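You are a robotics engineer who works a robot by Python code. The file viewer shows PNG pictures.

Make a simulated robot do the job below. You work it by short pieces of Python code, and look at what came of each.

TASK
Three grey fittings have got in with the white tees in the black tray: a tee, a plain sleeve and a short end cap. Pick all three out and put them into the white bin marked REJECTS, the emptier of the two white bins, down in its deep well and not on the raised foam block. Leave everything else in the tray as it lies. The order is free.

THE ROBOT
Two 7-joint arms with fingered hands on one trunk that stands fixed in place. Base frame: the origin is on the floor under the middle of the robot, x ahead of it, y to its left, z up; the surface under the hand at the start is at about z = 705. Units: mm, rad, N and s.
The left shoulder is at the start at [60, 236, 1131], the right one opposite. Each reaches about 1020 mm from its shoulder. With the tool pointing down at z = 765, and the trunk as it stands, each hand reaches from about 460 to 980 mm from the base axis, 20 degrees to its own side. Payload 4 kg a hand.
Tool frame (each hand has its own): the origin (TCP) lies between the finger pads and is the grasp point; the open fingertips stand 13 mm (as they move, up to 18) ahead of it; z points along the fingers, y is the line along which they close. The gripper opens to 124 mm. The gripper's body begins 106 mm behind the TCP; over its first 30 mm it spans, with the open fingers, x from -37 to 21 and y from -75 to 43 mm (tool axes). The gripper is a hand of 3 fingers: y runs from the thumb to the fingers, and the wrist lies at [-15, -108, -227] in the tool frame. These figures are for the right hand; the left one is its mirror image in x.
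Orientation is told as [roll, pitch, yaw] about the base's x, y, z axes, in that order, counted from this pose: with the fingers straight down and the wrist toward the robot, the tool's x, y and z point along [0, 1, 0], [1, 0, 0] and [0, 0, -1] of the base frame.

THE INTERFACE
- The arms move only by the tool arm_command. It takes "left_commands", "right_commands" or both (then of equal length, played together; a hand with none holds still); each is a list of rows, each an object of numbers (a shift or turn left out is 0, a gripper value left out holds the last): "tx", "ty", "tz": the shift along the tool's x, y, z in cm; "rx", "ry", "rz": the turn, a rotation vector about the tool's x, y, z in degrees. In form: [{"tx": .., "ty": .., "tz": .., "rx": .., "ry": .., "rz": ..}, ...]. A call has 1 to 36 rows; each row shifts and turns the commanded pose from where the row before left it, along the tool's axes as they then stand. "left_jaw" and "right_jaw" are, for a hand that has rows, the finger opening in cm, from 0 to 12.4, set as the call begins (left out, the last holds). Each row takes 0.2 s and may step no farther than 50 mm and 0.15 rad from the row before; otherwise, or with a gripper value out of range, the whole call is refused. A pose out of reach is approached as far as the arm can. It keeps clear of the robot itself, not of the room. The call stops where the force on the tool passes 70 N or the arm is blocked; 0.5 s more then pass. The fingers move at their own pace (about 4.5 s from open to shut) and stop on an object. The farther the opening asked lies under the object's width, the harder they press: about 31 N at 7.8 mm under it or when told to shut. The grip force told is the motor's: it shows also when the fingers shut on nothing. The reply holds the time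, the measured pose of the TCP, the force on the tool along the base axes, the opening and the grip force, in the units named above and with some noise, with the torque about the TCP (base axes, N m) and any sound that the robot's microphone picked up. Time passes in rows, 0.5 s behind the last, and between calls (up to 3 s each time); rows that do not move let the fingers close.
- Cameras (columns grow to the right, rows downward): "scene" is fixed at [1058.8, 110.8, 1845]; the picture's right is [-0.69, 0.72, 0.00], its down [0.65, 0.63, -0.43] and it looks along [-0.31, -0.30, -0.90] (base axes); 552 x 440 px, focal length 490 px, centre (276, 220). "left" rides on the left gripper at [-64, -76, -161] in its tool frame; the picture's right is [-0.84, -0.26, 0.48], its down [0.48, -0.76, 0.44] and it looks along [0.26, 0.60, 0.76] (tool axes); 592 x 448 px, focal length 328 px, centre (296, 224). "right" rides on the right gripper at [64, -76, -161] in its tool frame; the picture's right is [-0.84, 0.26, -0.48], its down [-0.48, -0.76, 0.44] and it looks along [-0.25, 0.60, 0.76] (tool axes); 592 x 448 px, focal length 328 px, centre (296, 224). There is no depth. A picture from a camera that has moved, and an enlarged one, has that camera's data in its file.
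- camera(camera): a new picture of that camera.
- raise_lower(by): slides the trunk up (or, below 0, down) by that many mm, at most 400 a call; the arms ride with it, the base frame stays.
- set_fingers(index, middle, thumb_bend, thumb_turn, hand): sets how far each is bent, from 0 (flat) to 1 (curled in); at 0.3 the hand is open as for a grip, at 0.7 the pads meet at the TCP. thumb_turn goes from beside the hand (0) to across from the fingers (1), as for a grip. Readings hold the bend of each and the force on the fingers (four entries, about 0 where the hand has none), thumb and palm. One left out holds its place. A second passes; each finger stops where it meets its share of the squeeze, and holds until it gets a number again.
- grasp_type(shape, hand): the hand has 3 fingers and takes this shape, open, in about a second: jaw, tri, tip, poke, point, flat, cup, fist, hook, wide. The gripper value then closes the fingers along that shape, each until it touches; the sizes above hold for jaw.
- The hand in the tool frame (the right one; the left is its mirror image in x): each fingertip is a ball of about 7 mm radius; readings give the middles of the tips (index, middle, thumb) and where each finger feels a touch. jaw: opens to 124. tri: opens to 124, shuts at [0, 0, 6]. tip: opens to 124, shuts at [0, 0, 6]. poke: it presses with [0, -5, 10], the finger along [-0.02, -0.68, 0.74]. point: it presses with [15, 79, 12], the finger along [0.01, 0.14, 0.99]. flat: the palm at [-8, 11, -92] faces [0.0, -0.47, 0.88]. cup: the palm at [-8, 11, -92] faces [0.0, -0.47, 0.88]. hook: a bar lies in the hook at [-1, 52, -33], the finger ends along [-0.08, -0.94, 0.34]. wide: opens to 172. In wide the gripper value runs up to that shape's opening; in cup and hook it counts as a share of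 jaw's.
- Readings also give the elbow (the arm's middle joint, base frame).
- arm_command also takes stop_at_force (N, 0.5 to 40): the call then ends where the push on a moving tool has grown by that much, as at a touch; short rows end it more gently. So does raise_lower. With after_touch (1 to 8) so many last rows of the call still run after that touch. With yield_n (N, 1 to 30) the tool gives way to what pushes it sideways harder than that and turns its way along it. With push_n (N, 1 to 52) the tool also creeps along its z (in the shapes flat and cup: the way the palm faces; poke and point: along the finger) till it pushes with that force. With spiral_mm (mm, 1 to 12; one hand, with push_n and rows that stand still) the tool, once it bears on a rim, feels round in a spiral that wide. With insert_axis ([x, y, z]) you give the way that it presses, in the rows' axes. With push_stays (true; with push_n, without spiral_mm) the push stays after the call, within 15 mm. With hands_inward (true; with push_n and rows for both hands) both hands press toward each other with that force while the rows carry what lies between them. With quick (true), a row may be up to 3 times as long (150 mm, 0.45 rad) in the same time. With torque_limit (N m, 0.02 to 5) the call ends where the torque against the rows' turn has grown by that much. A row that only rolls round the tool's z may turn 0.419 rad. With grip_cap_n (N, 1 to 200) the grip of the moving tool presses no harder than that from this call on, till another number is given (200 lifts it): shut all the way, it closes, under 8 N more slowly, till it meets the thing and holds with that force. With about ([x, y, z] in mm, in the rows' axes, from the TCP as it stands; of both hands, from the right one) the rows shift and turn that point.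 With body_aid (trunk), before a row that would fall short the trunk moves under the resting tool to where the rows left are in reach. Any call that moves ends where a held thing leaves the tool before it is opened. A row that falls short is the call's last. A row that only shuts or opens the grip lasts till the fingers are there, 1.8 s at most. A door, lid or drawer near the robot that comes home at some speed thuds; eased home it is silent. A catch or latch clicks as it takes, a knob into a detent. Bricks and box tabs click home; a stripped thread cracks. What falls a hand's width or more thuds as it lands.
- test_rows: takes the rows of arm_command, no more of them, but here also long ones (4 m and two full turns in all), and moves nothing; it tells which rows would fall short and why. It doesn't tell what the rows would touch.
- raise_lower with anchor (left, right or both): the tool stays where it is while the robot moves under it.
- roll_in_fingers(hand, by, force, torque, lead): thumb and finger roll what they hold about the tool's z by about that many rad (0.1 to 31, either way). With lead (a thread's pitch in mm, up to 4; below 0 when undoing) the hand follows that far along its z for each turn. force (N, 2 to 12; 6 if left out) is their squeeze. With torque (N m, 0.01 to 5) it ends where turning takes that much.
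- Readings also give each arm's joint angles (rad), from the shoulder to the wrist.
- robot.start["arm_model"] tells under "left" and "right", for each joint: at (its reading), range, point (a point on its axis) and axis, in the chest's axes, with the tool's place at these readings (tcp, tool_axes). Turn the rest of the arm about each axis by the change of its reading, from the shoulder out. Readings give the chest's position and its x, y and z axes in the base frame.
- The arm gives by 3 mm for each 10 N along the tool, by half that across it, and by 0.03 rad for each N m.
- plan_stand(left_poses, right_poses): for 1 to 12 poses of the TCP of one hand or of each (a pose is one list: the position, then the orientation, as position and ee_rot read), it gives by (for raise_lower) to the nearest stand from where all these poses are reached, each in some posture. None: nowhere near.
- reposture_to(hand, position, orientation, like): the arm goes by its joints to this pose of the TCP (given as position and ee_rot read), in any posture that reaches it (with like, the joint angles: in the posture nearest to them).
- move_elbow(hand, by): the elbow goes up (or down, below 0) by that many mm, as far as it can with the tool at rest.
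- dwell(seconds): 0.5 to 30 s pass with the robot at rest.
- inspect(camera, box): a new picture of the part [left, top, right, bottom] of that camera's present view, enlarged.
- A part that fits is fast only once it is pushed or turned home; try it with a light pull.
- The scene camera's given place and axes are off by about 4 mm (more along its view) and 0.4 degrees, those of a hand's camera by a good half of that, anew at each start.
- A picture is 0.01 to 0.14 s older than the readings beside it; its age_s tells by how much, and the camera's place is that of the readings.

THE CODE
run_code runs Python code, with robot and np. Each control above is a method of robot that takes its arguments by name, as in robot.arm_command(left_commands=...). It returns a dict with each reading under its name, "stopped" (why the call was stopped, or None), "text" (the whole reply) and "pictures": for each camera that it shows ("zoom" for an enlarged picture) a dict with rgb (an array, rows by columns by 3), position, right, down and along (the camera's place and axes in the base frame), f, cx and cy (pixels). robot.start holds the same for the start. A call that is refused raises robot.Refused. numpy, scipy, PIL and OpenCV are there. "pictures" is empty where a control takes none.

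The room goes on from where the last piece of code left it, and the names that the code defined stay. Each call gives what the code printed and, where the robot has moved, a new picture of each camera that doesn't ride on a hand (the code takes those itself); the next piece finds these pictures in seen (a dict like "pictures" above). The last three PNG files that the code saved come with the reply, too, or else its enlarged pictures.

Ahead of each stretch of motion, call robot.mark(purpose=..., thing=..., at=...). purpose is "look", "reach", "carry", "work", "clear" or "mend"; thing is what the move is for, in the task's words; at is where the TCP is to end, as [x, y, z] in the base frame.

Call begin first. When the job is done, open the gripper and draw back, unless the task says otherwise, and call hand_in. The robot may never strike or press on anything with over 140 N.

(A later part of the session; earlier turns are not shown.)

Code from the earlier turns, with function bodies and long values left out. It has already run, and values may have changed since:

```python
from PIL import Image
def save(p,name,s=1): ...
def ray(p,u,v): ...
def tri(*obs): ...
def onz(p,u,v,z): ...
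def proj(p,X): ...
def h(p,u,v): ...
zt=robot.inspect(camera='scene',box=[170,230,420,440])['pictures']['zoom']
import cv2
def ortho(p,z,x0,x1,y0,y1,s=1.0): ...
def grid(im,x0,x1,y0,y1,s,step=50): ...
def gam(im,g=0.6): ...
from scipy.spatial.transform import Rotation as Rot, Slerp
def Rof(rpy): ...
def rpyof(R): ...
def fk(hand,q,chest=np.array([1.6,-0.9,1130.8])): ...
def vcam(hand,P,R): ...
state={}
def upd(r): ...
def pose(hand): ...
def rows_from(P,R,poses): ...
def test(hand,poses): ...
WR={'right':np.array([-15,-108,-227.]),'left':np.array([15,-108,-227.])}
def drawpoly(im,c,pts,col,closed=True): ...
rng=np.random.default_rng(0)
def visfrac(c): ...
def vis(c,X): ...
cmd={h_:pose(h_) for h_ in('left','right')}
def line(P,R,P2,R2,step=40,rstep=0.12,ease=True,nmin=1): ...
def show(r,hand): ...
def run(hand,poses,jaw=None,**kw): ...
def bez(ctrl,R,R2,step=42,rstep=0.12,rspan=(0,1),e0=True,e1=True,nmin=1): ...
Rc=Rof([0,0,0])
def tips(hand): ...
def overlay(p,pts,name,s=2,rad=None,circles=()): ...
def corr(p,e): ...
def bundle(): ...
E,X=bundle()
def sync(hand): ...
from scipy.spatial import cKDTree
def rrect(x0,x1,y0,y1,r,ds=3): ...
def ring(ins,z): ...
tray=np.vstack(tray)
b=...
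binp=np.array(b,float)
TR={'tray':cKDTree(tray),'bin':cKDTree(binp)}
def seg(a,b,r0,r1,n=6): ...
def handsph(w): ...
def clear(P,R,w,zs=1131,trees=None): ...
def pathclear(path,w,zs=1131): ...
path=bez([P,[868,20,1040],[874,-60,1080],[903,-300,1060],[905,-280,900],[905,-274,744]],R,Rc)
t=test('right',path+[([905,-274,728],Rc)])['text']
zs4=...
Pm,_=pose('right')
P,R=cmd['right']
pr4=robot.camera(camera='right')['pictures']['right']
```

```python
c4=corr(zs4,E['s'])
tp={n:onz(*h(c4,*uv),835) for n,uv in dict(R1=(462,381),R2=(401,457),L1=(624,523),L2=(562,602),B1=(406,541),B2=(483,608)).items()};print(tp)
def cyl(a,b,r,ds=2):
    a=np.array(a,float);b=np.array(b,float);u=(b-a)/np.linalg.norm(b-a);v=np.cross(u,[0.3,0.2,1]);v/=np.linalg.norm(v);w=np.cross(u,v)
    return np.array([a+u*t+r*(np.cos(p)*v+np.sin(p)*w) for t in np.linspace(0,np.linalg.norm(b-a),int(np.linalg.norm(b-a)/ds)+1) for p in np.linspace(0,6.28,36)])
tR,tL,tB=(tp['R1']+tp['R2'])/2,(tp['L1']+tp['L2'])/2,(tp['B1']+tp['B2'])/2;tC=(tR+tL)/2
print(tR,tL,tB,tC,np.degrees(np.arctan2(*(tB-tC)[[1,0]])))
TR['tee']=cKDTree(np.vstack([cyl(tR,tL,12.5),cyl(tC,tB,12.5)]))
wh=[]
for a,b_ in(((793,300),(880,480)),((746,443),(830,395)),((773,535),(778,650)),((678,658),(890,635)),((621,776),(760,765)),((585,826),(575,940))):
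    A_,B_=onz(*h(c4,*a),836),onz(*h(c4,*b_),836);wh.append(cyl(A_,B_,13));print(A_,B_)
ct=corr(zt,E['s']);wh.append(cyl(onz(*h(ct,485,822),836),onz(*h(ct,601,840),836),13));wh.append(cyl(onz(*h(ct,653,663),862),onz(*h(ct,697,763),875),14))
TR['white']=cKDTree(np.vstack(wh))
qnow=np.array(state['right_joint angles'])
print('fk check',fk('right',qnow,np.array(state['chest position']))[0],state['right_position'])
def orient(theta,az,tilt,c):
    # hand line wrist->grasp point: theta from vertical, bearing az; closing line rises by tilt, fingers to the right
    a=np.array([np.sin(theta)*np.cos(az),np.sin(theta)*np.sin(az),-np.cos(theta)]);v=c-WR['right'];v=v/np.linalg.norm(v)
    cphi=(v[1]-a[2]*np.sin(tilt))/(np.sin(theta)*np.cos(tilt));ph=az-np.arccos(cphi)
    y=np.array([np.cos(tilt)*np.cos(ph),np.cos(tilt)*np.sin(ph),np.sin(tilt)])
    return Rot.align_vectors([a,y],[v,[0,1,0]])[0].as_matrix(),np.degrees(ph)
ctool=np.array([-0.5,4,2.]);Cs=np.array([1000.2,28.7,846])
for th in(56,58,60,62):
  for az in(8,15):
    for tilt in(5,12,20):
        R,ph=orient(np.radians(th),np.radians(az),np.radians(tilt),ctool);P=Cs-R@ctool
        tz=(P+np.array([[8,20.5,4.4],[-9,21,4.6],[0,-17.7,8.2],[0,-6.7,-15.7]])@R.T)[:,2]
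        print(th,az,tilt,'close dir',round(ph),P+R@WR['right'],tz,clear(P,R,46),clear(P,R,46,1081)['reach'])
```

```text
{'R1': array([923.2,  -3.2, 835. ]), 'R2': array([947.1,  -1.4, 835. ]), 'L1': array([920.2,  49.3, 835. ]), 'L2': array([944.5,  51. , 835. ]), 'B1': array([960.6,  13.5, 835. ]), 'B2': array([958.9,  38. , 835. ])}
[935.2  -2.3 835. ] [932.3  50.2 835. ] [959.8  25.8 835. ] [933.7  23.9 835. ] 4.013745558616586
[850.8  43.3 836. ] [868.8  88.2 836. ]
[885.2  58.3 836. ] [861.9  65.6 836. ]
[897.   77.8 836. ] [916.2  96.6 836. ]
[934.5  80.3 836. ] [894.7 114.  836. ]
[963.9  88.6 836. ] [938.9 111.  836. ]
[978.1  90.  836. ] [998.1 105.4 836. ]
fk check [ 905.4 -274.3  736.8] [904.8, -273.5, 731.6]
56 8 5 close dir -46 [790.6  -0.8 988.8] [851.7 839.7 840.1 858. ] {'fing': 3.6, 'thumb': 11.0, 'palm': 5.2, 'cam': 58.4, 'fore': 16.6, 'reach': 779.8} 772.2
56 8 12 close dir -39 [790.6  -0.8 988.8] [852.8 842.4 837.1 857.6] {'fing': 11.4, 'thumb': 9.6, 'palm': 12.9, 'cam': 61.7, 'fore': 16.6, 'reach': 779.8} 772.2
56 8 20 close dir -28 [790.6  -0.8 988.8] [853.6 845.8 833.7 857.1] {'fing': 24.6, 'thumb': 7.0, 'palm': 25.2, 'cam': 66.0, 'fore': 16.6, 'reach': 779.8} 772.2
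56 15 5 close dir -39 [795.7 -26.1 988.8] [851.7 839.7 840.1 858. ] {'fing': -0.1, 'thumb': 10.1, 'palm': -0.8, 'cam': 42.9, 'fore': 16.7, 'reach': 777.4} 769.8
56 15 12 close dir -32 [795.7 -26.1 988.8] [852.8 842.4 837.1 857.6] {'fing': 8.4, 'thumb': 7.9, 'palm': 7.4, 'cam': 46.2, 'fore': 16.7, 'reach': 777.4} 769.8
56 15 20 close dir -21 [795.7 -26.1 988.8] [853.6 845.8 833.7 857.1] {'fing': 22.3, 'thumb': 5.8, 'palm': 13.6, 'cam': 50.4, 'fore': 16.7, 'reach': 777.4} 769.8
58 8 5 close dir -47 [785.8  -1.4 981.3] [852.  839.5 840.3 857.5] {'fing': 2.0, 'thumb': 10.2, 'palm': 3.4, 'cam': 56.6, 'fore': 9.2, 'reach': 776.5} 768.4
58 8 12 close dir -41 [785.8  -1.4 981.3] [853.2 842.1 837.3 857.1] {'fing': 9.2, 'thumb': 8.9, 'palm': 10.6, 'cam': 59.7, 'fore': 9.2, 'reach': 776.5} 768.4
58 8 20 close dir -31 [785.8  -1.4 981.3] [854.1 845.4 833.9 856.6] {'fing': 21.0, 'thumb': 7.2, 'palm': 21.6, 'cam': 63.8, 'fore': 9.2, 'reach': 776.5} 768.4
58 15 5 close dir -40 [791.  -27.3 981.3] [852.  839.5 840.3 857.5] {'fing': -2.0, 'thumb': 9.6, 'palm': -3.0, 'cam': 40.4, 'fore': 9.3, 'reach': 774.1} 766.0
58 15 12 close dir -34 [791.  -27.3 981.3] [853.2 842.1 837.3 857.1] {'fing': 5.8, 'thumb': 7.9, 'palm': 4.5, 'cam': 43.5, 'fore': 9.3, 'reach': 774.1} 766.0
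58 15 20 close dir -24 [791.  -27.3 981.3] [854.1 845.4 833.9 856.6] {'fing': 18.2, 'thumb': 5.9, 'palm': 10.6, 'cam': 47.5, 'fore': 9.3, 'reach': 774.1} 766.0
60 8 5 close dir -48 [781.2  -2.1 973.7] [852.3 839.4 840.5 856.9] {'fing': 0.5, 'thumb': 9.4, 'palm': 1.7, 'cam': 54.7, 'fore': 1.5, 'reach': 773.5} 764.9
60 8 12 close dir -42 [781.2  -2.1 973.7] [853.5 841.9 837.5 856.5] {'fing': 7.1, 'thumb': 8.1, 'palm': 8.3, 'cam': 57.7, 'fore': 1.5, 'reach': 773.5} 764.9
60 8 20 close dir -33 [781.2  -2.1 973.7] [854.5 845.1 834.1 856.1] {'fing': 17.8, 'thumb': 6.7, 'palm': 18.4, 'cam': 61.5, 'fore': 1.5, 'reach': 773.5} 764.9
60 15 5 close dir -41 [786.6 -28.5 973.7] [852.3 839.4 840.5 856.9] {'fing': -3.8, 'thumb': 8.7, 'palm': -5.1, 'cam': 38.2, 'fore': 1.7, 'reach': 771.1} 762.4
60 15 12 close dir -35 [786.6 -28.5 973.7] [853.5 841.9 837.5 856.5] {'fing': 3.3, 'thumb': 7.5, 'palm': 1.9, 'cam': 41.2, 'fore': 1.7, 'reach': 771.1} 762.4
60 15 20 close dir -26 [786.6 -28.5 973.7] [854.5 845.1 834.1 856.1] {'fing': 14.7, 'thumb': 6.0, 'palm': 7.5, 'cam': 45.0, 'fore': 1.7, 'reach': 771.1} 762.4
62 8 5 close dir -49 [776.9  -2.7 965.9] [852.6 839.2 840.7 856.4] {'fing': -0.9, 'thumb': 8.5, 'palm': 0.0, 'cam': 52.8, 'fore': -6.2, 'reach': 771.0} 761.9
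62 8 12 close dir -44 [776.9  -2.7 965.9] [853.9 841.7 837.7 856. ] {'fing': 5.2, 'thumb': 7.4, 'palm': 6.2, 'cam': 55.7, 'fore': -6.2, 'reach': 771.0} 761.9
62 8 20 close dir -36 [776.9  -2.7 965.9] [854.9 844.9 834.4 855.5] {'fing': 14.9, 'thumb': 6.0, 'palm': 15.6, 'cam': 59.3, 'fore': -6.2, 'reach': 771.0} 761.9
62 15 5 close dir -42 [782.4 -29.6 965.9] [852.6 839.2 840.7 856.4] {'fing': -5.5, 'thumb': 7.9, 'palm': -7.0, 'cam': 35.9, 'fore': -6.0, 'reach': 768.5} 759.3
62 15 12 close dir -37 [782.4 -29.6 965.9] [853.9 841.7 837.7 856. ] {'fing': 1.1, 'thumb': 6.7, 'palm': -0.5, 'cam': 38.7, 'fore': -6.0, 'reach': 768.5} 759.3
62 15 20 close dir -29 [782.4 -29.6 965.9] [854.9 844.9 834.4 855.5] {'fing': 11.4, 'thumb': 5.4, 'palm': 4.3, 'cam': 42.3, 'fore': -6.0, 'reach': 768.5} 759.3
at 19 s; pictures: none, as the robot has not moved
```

```python
Rs,ph=orient(np.radians(57.5),np.radians(10),np.radians(15),ctool);Ps=Cs-Rs@ctool
print(Ps,rpyof(Rs).round(3).tolist(),ph,clear(Ps,Rs,46,1071))
TR['sleeve']=cKDTree(cyl([1000.2,28.7,823],[1000.21,28.7,858.7],12.6))
P,R=cmd['right'];Ppre=Ps+[0,0,85]
path=bez([P,[903,-282,900],[885,-310,1080],[905,-60,1100],Ps+[-25,12,200],Ppre],R,Rs,rspan=(0.3,0.9))
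for p,R_ in path: print(p,clear(p,R_,46))
t=test('right',path)['text'];print(t)
for dz in(60,40,25,10,0): print(dz,clear(Ps+[0,0,dz],Rs,46,1071))
```

```text
[996.2  30.5 846.8] [0.66, -0.262, -0.608] -34.83483777562445 {'fing': 12.7, 'thumb': 8.1, 'palm': 13.2, 'cam': 57.0, 'fore': 5.4, 'reach': 767.0}
[ 904.1 -273.1  749. ] {'fing': 23.1, 'thumb': 23.6, 'palm': 27.1, 'cam': 19.1, 'fore': 37.9, 'reach': 753.8}
[ 903.8 -274.4  769.4] {'fing': 24.4, 'thumb': 28.7, 'palm': 39.3, 'cam': 19.6, 'fore': 55.0, 'reach': 749.6}
[ 903.1 -275.7  794.4] {'fing': 25.7, 'thumb': 32.7, 'palm': 54.2, 'cam': 30.1, 'fore': 75.9, 'reach': 745.0}
[ 902.3 -276.4  823.3] {'fing': 31.4, 'thumb': 35.2, 'palm': 70.6, 'cam': 51.6, 'fore': 100.1, 'reach': 740.5}
[ 901.3 -275.4  855.6] {'fing': 49.3, 'thumb': 42.6, 'palm': 89.7, 'cam': 80.0, 'fore': 128.1, 'reach': 736.7}
[ 900.4 -271.5  890.5] {'fing': 71.7, 'thumb': 65.5, 'palm': 111.5, 'cam': 112.8, 'fore': 158.2, 'reach': 734.0}
[ 899.8 -262.8  926.9] {'fing': 101.8, 'thumb': 83.1, 'palm': 136.3, 'cam': 147.8, 'fore': 188.7, 'reach': 731.5}
[ 900.2 -247.2  962.8] {'fing': 128.5, 'thumb': 88.6, 'palm': 158.8, 'cam': 182.1, 'fore': 215.0, 'reach': 721.7}
[ 902.1 -223.7  995.3] {'fing': 140.5, 'thumb': 99.6, 'palm': 179.5, 'cam': 209.3, 'fore': 236.8, 'reach': 713.7}
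[ 906.2 -192.6 1021.3] {'fing': 129.0, 'thumb': 117.8, 'palm': 196.5, 'cam': 228.7, 'fore': 252.4, 'reach': 708.1}
[ 912.4 -156.4 1039. ] {'fing': 117.0, 'thumb': 100.2, 'palm': 199.4, 'cam': 239.3, 'fore': 260.9, 'reach': 705.2}
[ 920.7 -118.1 1048.1] {'fing': 107.6, 'thumb': 87.0, 'palm': 190.3, 'cam': 235.3, 'fore': 254.8, 'reach': 705.3}
[ 930.8  -80.3 1049.1] {'fing': 97.2, 'thumb': 81.7, 'palm': 177.7, 'cam': 222.8, 'fore': 237.9, 'reach': 708.6}
[ 942.3  -45.3 1042.7] {'fing': 88.5, 'thumb': 84.5, 'palm': 162.2, 'cam': 207.7, 'fore': 217.0, 'reach': 714.8}
[ 954.7  -15.2 1029.5] {'fing': 82.7, 'thumb': 92.1, 'palm': 144.3, 'cam': 190.4, 'fore': 192.9, 'reach': 723.4}
[ 967.     7.9 1010.7] {'fing': 78.4, 'thumb': 99.4, 'palm': 124.1, 'cam': 170.7, 'fore': 166.1, 'reach': 733.0}
[978.   22.6 988.5] {'fing': 71.3, 'thumb': 97.9, 'palm': 102.1, 'cam': 149.9, 'fore': 138.4, 'reach': 742.3}
[986.6  29.6 966.1] {'fing': 60.9, 'thumb': 89.2, 'palm': 83.8, 'cam': 132.9, 'fore': 118.2, 'reach': 753.1}
[992.5  31.3 946.7] {'fing': 48.9, 'thumb': 69.5, 'palm': 67.3, 'cam': 117.3, 'fore': 100.8, 'reach': 760.3}
[996.2  30.5 931.8] {'fing': 39.1, 'thumb': 54.3, 'palm': 54.3, 'cam': 104.7, 'fore': 87.5, 'reach': 764.5}
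every row is in reach
right fingertips at the last pose, as now bent (base frame): [[1025.0, 22.0, 942.0], [1019.0, 10.0, 932.0], [977.0, 50.0, 921.0]]
60 {'fing': 28.7, 'thumb': 31.3, 'palm': 35.1, 'cam': 85.8, 'fore': 58.9, 'reach': 762.5}
40 {'fing': 20.9, 'thumb': 16.1, 'palm': 23.4, 'cam': 72.9, 'fore': 41.1, 'reach': 763.5}
25 {'fing': 12.4, 'thumb': 9.5, 'palm': 18.0, 'cam': 65.2, 'fore': 27.7, 'reach': 764.5}
10 {'fing': 8.4, 'thumb': 5.3, 'palm': 15.2, 'cam': 59.4, 'fore': 14.3, 'reach': 765.9}
0 {'fing': 6.7, 'thumb': 4.6, 'palm': 13.2, 'cam': 57.0, 'fore': 5.4, 'reach': 767.0}
at 19 s; pictures: scene
```

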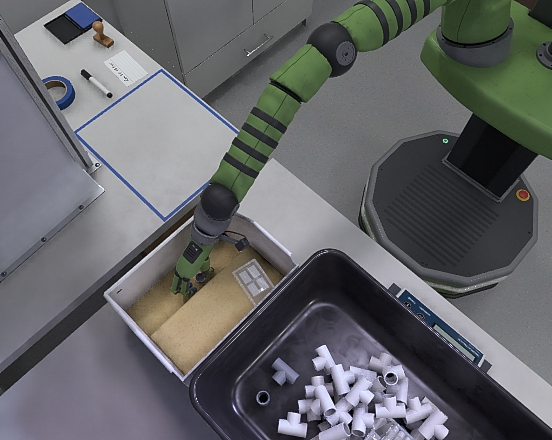

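```python
robot.mark(purpose='reach',thing='grey sleeve',at=Ps.tolist())
r=run('right',path)
pr5=robot.camera(camera='right')['pictures']['right']
cs=[(X['sl'],12.6),([*X['sl'][:2],823.3],12.6)]
overlay(corr(pr5,E['r']),tips('right'),'a.png',rad=7,circles=cs)
z2=robot.inspect(camera='left',box=[400,0,592,170])['pictures']['zoom'];overlay(corr(z2,E['l']),tips('right'),'b.png',rad=7,circles=cs)
z3=robot.inspect(camera='scene',box=[190,200,420,440])['pictures']['zoom'];overlay(corr(z3,E['s']),tips('right'),'c.png',rad=7,circles=cs)
```

```text
t 24.7 stopped: None
  position [997.3, 27.9, 932.3]
  ee_rot [0.659, -0.259, -0.61]
  force [-0.8, 0.4, 0.0]
  gripper_width 43.8
  grasp_force 0.1
  bend [0.56, 0.56, 0.56, 1.0]
  finger forces [0.1, 0.1, 0.0, 0.1, 0.0, 0.0]
  fingertips [[7.3, 29.1, 5.3], [-9.1, 29.5, 5.3], [-0.3, -29.9, 6.8]]
  joint angles [-0.393, 1.532, -0.565, 0.525, -0.784, 0.271, 1.866]
  elbow [434.2, -106.2, 1161.6]
  chest [2.4, 1.3, 1130.9]
  + right joints allow a turn about the tool's z of [0.175, -1.047]
at 25 s; pictures: scene, a.png, b.png, c.png
```

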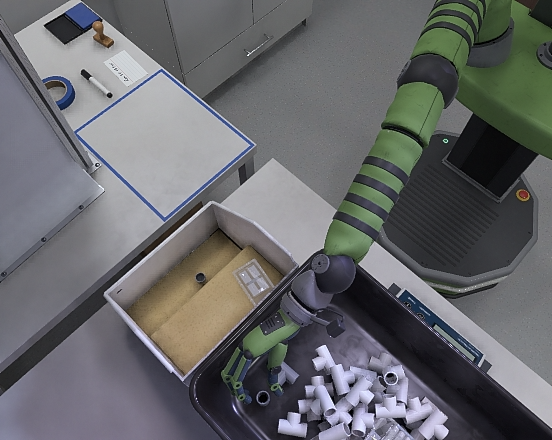

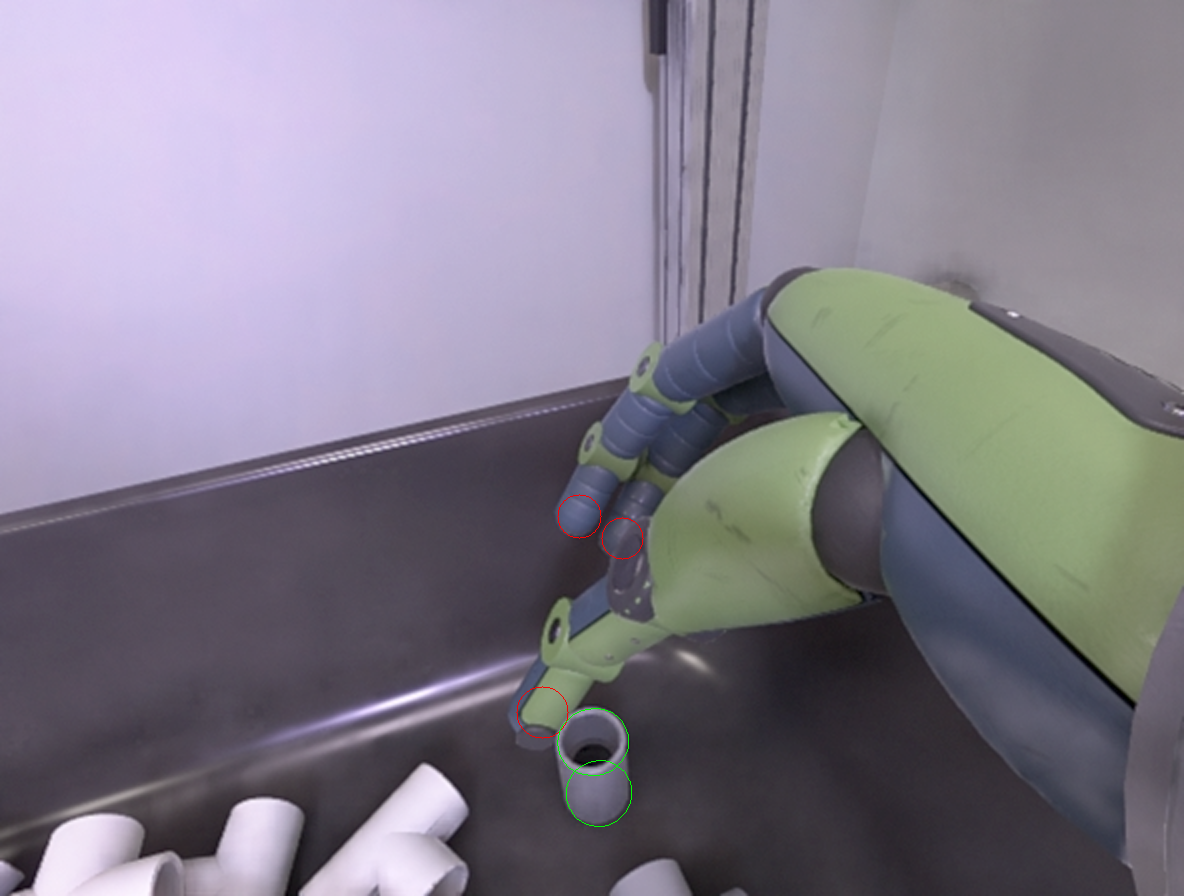

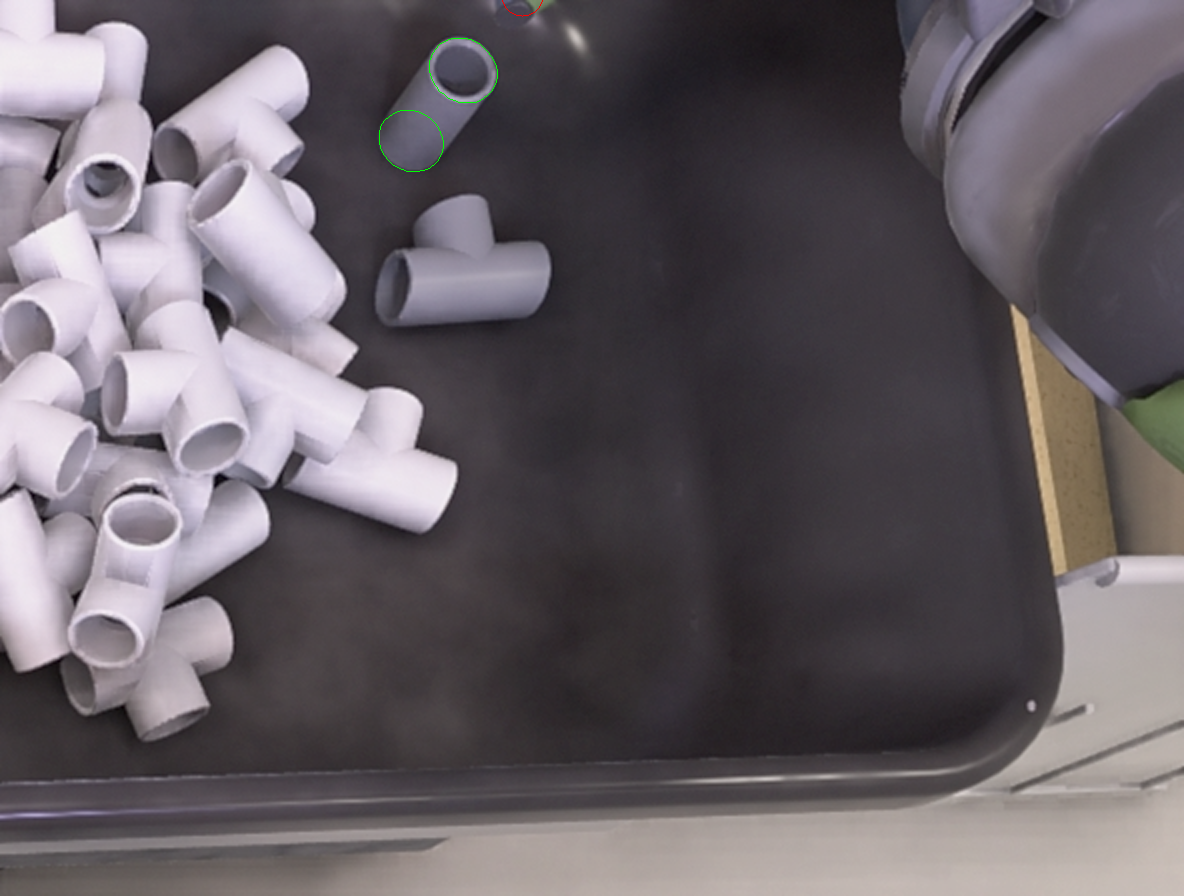

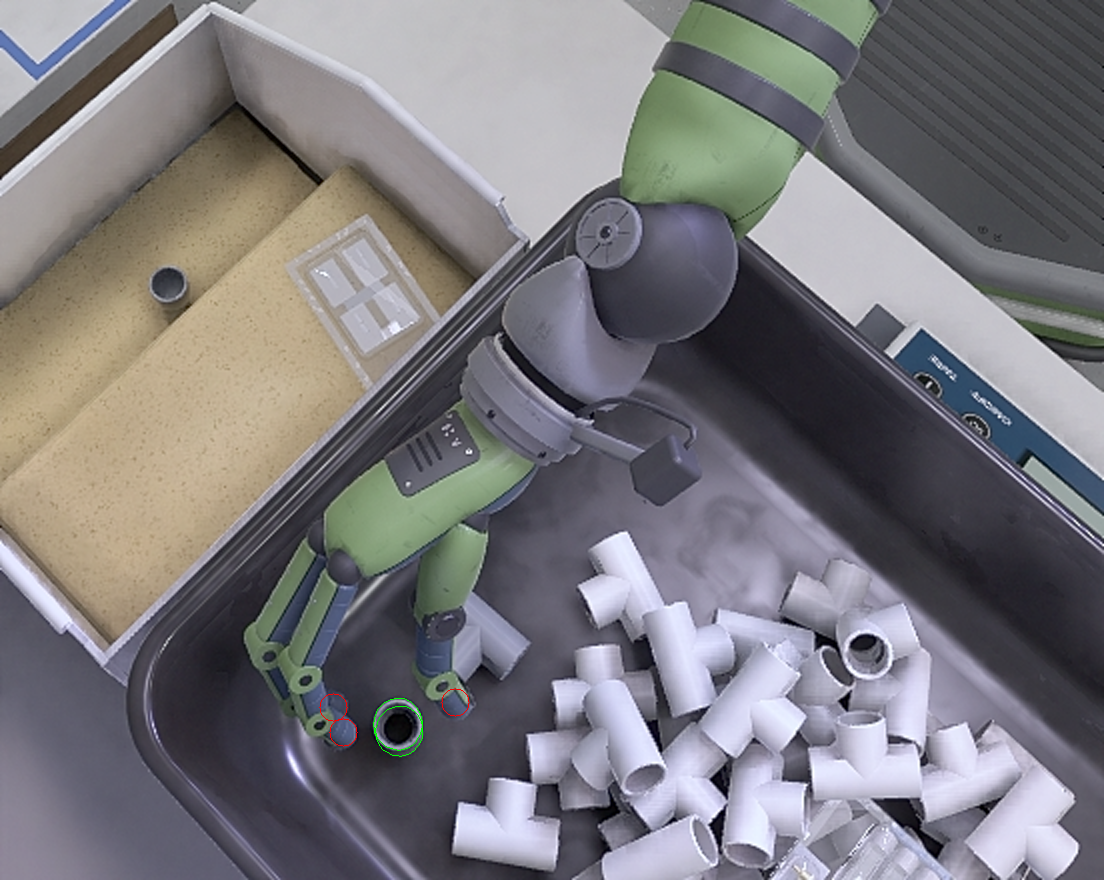

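```python
def drawmodel(p,name,w):
    im=cv2.resize(gam(p['rgb'],0.75),None,fx=2,fy=2,interpolation=cv2.INTER_CUBIC);P,R=pose('right')
    S=np.vstack(list(handsph(w).values()));S=np.c_[P+S[:,:3]@R.T,S[:,3]]
    _,_,pts,axs=fk('right',np.array(state['right_joint angles']),np.array(state['chest position']));W=P+R@WR['right']
    F=seg(W,W-axs[4]*200,39,44,8)
    for s in np.vstack([S,F]):
        uv=proj(p,s[:3])*2;d=(s[:3]-p['position'])@p['along'];cv2.circle(im,tuple(int(round(a)) for a in uv),int(s[3]*p['f']*2/d),(255,0,0),1)
    Image.fromarray(im).save(name);return W,axs[4]
W,ax=drawmodel(corr(z3,E['s']),'c.png',44)
F=seg(W-[0,0,85],W-[0,0,85]-ax*250,41,44,60);print('forearm axis',ax.round(2).tolist(),'clear at grip',(TR['tray'].query(F[:,:3])[0]-F[:,3]).min())
r=upd(robot.raise_lower(by=-60));show(r,'right')
cmd['right']=(cmd['right'][0]-[0,0,60],cmd['right'][1]);sync('left')
pr6=robot.inspect(camera='right',box=[180,170,400,430])['pictures']['zoom']
overlay(corr(pr6,E['r']),tips('right'),'a.png',rad=7,circles=cs)
z2=robot.inspect(camera='left',box=[400,0,592,170])['pictures']['zoom'];drawmodel(corr(z2,E['l']),'b.png',44)
```

```text
forearm axis [0.92, 0.22, -0.33] clear at grip 21.735994502940784
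t 26.0 stopped: None
  position [997.5, 28.8, 872.7]
  ee_rot [0.659, -0.259, -0.61]
  force [0.2, 0.1, -0.4]
  gripper_width 43.8
  grasp_force 0.1
  bend [0.56, 0.56, 0.56, 1.0]
  finger forces [0.0, 0.1, 0.0, 0.0, 0.0, 0.0]
  fingertips [[7.3, 29.1, 5.3], [-9.1, 29.5, 5.3], [-0.3, -29.9, 6.8]]
  joint angles [-0.387, 1.531, -0.548, 0.518, -0.799, 0.278, 1.864]
  elbow [437.5, -107.6, 1099.9]
  chest [3.2, 0.5, 1069.9]
at 26 s; pictures: scene, c.png, a.png, b.png
```

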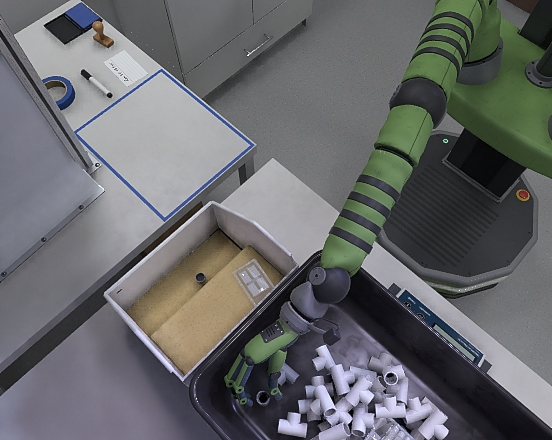

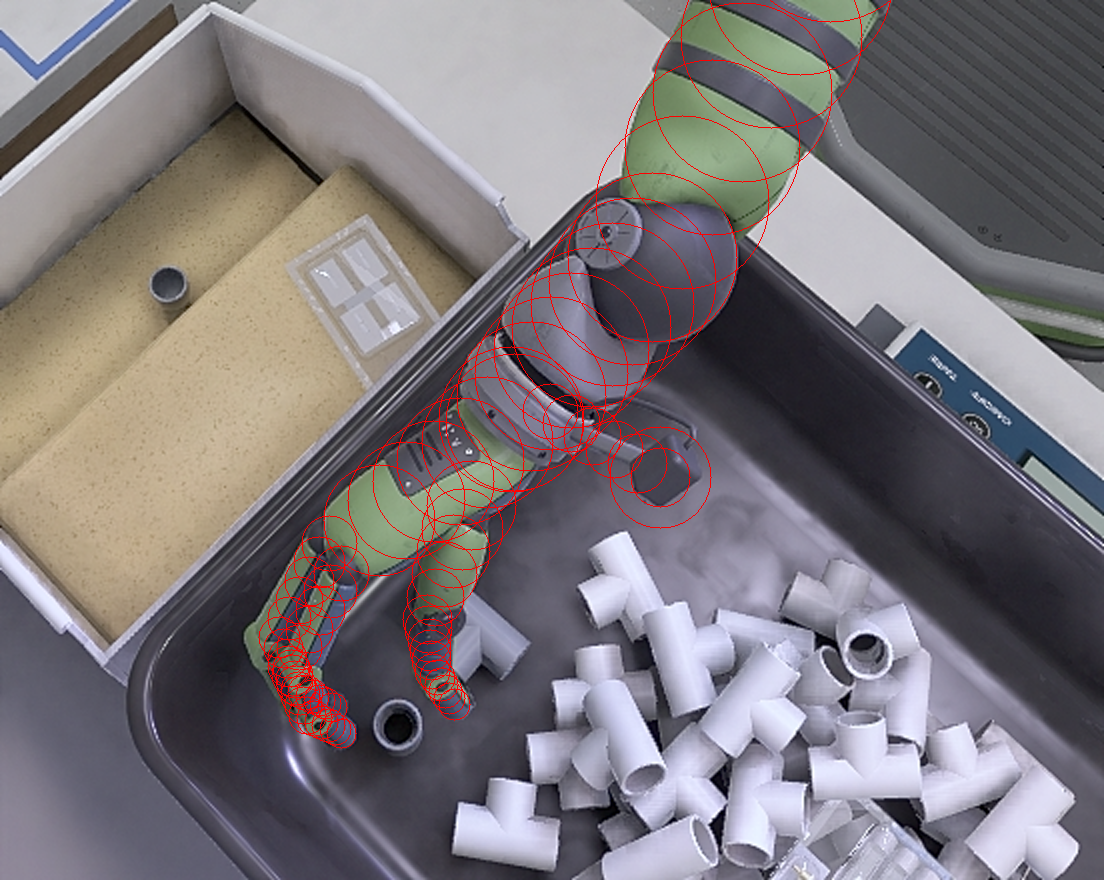

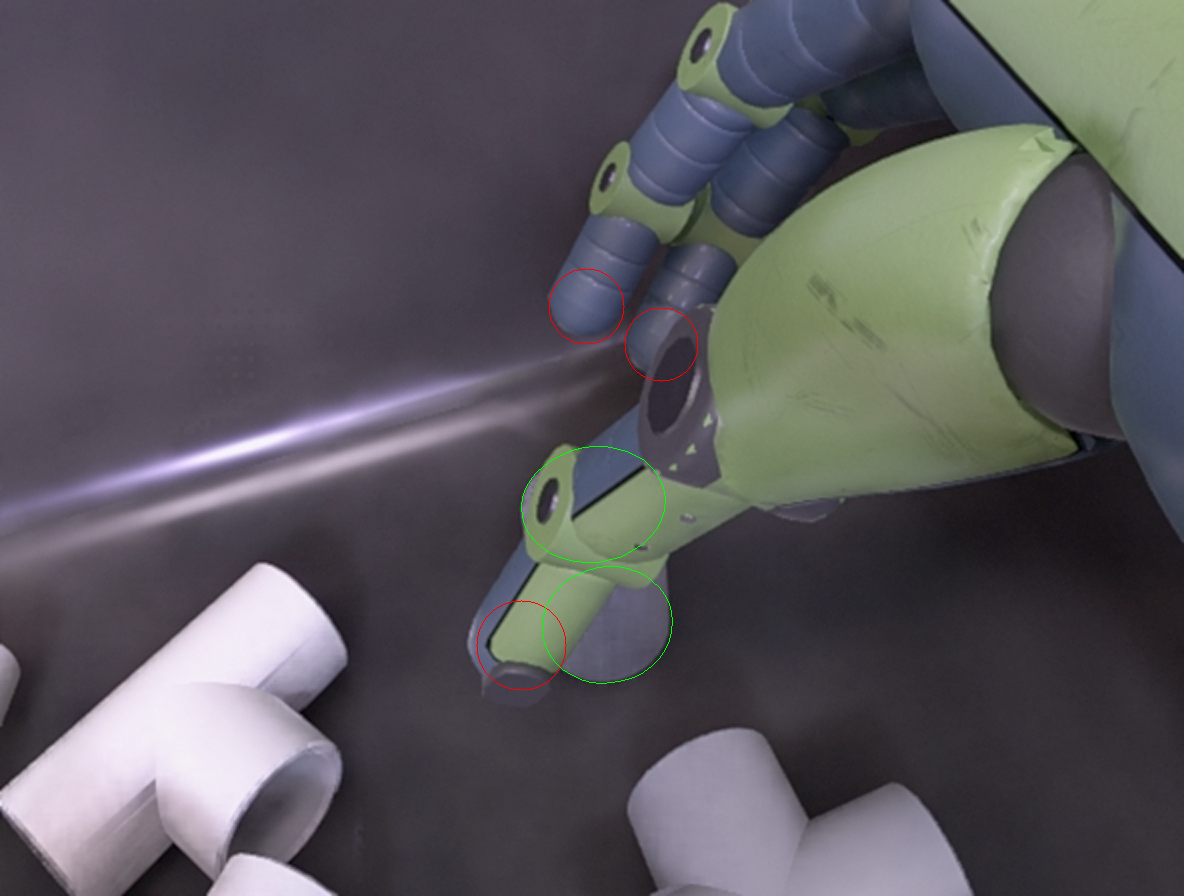

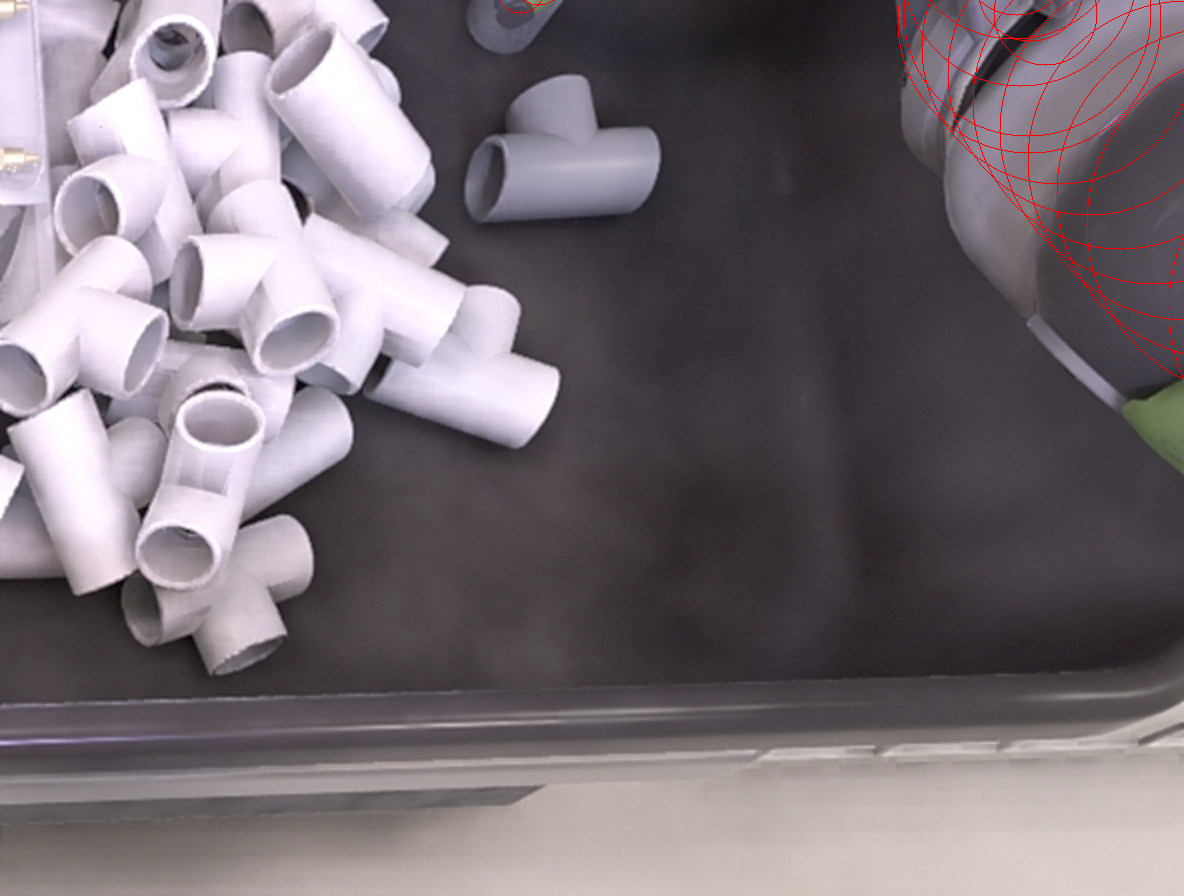

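```python
sync('right');P,R=cmd['right']
path=bez([P,Ps+[0,0,12],Ps],R,Rs,step=7)
t=test('right',path)['text'];print(t)
r=run('right',path,stop_at_force=4)
pr6=robot.inspect(camera='right',box=[180,170,400,430])['pictures']['zoom']
overlay(corr(pr6,E['r']),tips('right'),'a.png',rad=7,circles=cs)
z3=robot.inspect(camera='scene',box=[200,330,320,430])['pictures']['zoom'];overlay(corr(z3,E['s']),tips('right'),'c.png',rad=7)
print(tips('right'))
```

```text
every row is in reach
right fingertips at the last pose, as now bent (base frame): [[1024.0, 23.0, 855.0], [1018.0, 10.0, 844.0], [976.0, 50.0, 833.0]]
t 27.6 stopped: None
  position [996.6, 31.1, 846.6]
  ee_rot [0.659, -0.259, -0.61]
  force [0.5, -0.2, 0.3]
  gripper_width 43.8
  grasp_force 0.2
  bend [0.56, 0.56, 0.56, 1.0]
  finger forces [0.1, 0.0, 0.1, 0.1, 0.1, 0.0]
  fingertips [[7.3, 29.1, 5.3], [-9.1, 29.5, 5.3], [-0.3, -29.9, 6.8]]
  joint angles [-0.382, 1.581, -0.592, 0.496, -0.801, 0.262, 1.916]
  elbow [436.8, -102.5, 1079.4]
  chest [3.3, 0.5, 1069.8]
  + right joints allow a turn about the tool's z of [0.175, -0.175]
[[1024.8   22.4  854.3]
 [1019.8   10.1  844.7]
 [ 976.3   50.1  833.6]]
at 28 s; pictures: scene, a.png, c.png
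```

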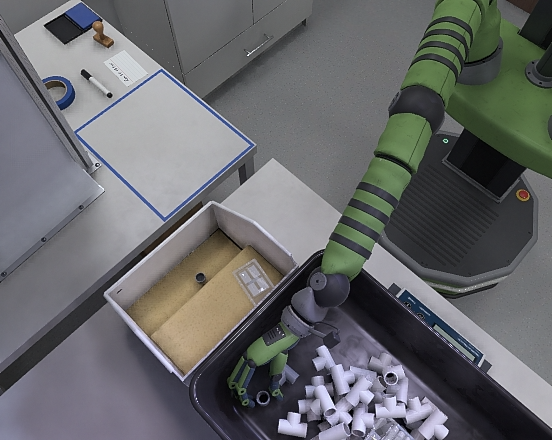

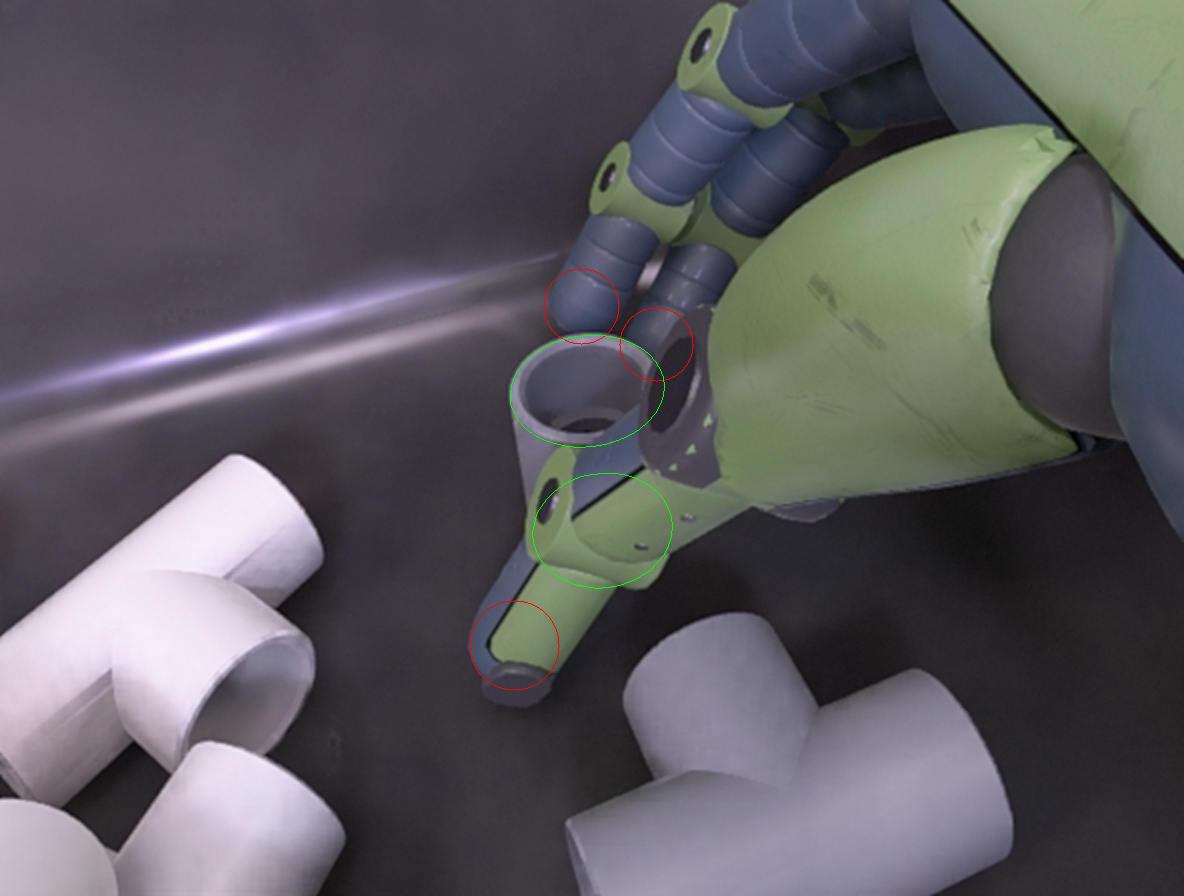

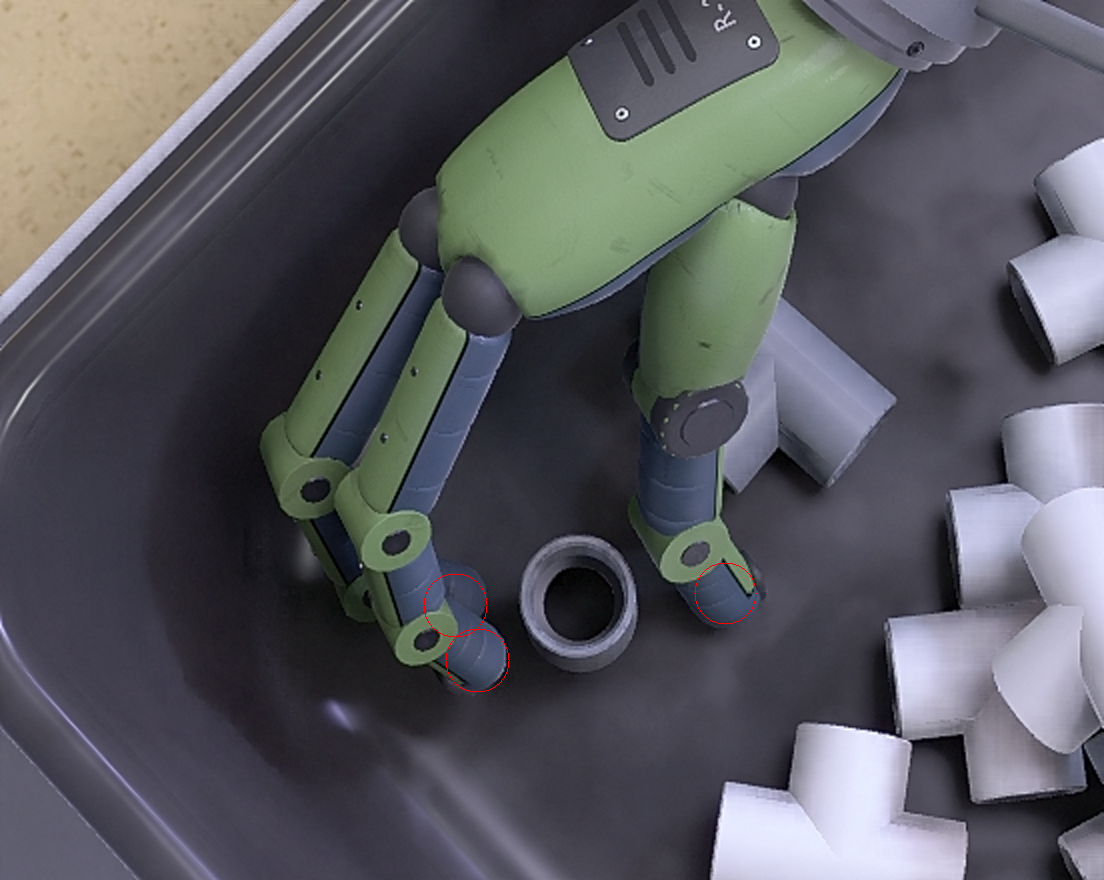

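```python
P,R=cmd['right']
r=run('right',[(P,R)]*3,jaw=0,grip_cap_n=9)
pr6=robot.inspect(camera='right',box=[180,170,400,430])['pictures']['zoom']
overlay(corr(pr6,E['r']),[],'a.png',rad=7,circles=cs)
z3=robot.inspect(camera='scene',box=[220,355,310,430])['pictures']['zoom'];overlay(corr(z3,E['s']),[],'c.png',rad=7)
print(tips('right'))
```

```text
t 29.2 stopped: None
  position [996.5, 31.2, 846.5]
  ee_rot [0.66, -0.261, -0.609]
  force [0.0, -1.0, 0.2]
  gripper_width 23.9
  grasp_force 9.6
  bend [0.61, 0.62, 0.63, 1.0]
  finger forces [7.1, 2.7, 0.0, 0.1, 10.0, 0.0]
  fingertips [[8.0, 21.0, 4.7], [-8.4, 19.2, 4.2], [-1.1, -18.5, 8.3]]
  joint angles [-0.382, 1.581, -0.592, 0.496, -0.801, 0.262, 1.916]
  elbow [436.8, -102.5, 1079.4]
  chest [3.2, 0.5, 1069.8]
  + left_mean force [-0.09, 0.07, -0.02]
  + right_mean force [0.04, 0.01, 0.14]
  + right_touch [[8.1, 17.0, 3.1], [-5.4, 14.8, 5.1], [-0.1, -7.5, -1.3]]
  + right joints allow a turn about the tool's z of [0.175, -0.175]
[[1018.2   27.3  853.1]
 [1011.2   16.   843.3]
 [ 985.8   43.8  834.7]]
at 29 s; pictures: scene, a.png, c.png
```

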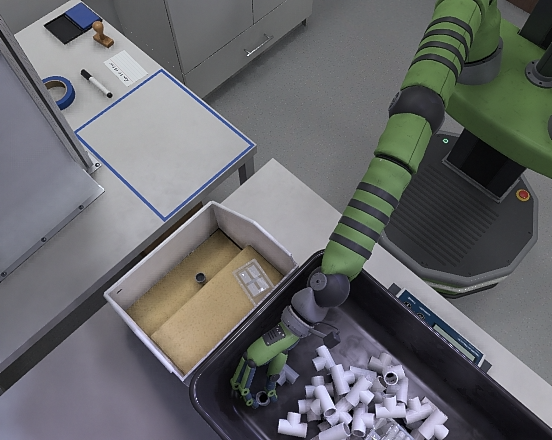

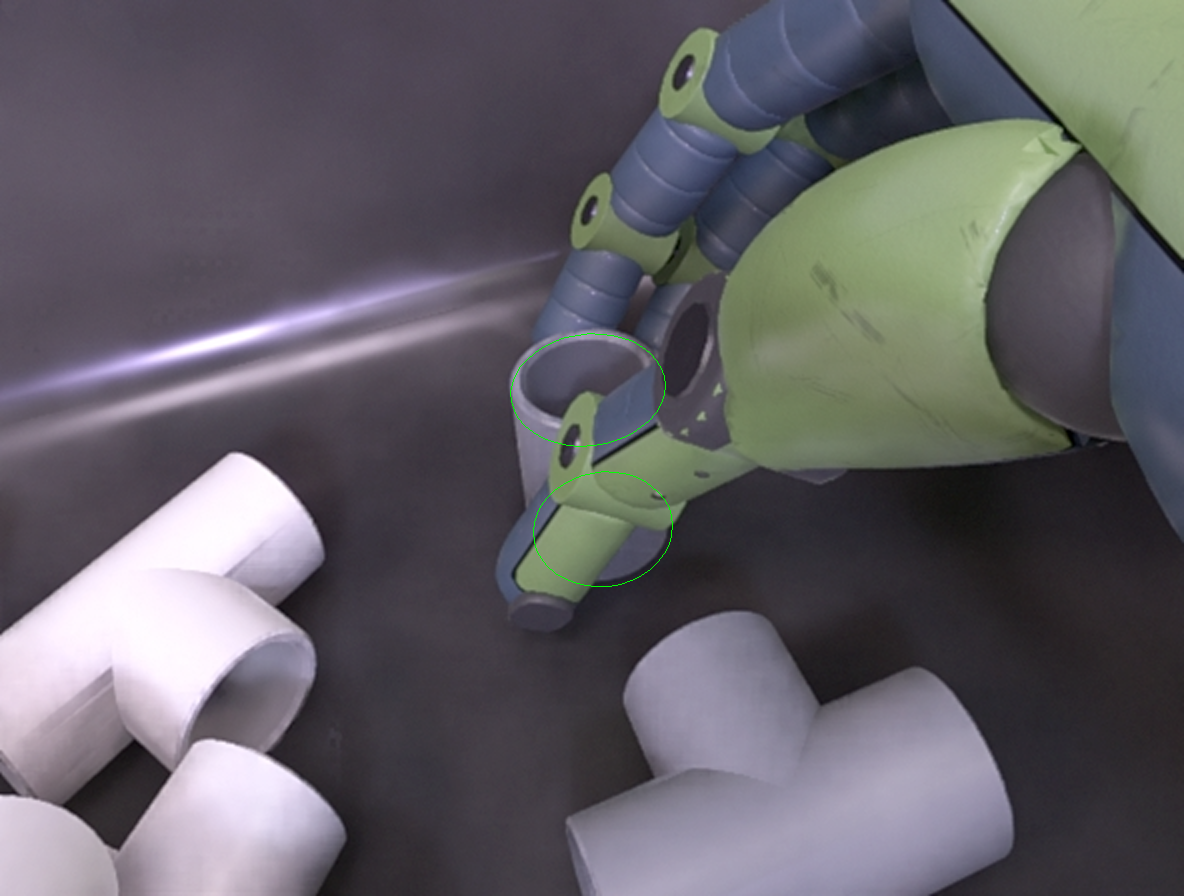

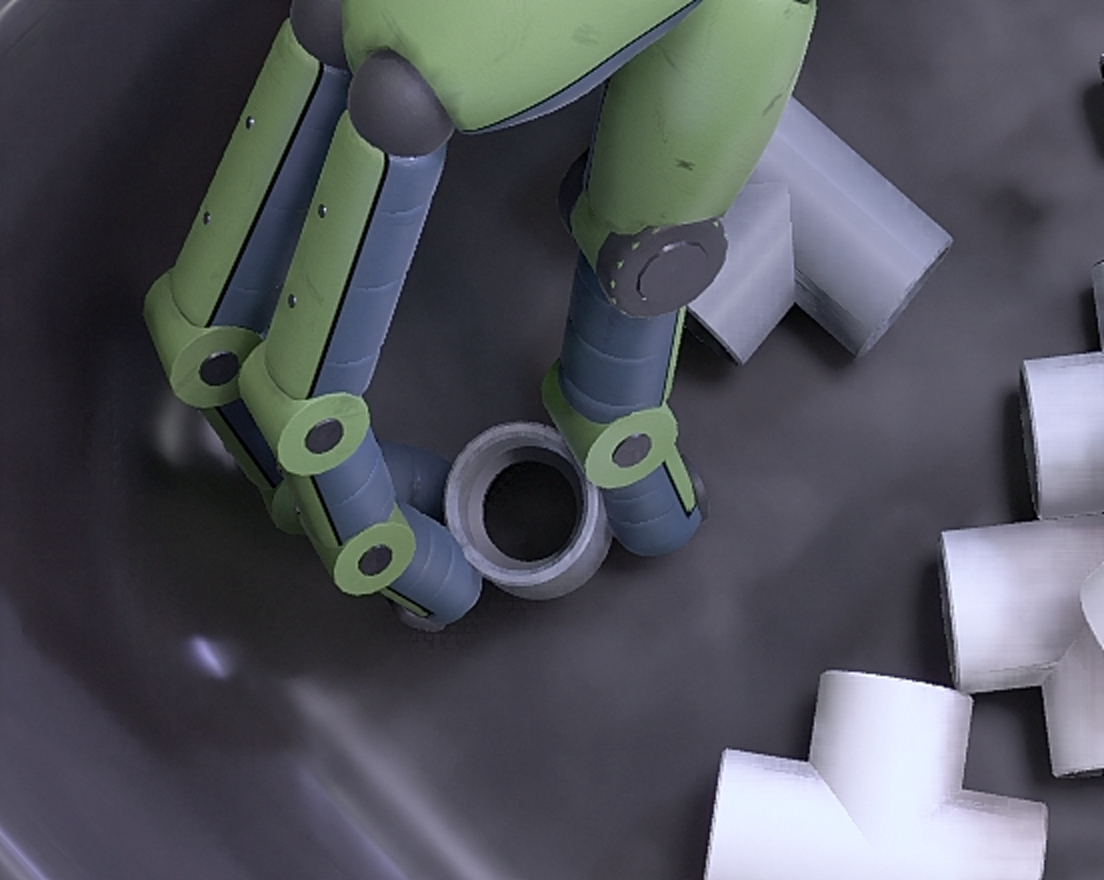

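```python
_hs=handsph
def handsph(w):
    o=_hs(w);d=(w-24)/2
    o['fing']=np.vstack([o['fing'],seg((-17,58+d*.55,-38-d*.2),(-18,37,-88),12,13)])
    o['palm']=np.vstack([o['palm'],seg((-15,-70,-177),(-15,-108,-227),42,45,5)])
    return o
Pm,Rm=pose('right');sl_ax=Rm.T@np.array([0,0,1.]);sl_bot=Rm.T@(np.array([1000.8,28.5,824])-Pm)
capw=onz(*h(corr(robot.inspect(camera='scene',box=[190,200,420,440])['pictures']['zoom'],E['s']),168,284),735);print('cap in well',capw)
TR.pop('sleeve');TR['capw']=cKDTree(cyl([*capw[:2],715],capw+[.01,0,0],12.6))
def placeP(R,xy):
    a=R@sl_ax;tilt=np.arccos(a[2]);return np.array([*xy,715+12.6*np.sin(tilt)])-R@sl_bot,np.degrees(tilt)
res=[]
for i in range(5000):
    rpy=[rng.uniform(0,.6),rng.uniform(-.35,.1),rng.uniform(-.7,.3)];R=Rof(rpy);xy=[rng.uniform(835,910),rng.uniform(-325,-258)]
    Pp,tl=placeP(R,xy)
    if np.hypot(*(xy-capw[:2]))<38: continue
    c=clear(Pp,R,44,1070,{k:TR[k] for k in('bin','capw')});m=min(v for k,v in c.items() if k!='reach')
    if m>14: res.append((round(tl,1),m,np.round(rpy,2).tolist(),np.round(xy),Pp,c))
res.sort(key=lambda a:a[0])
for r_ in res[:10]: print(r_)
```

```text
cap in well [ 904.7 -276.3  735. ]
(np.float64(39.9), 15.7, [0.02, 0.04, 0.16], array([ 907., -322.]), array([ 906.6, -308.7,  741.7]), {'fing': 15.7, 'thumb': 22.7, 'palm': 17.9, 'cam': 20.2, 'fore': 66.2, 'reach': 765.7})
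at 29 s; pictures: 112_zoom.png
```

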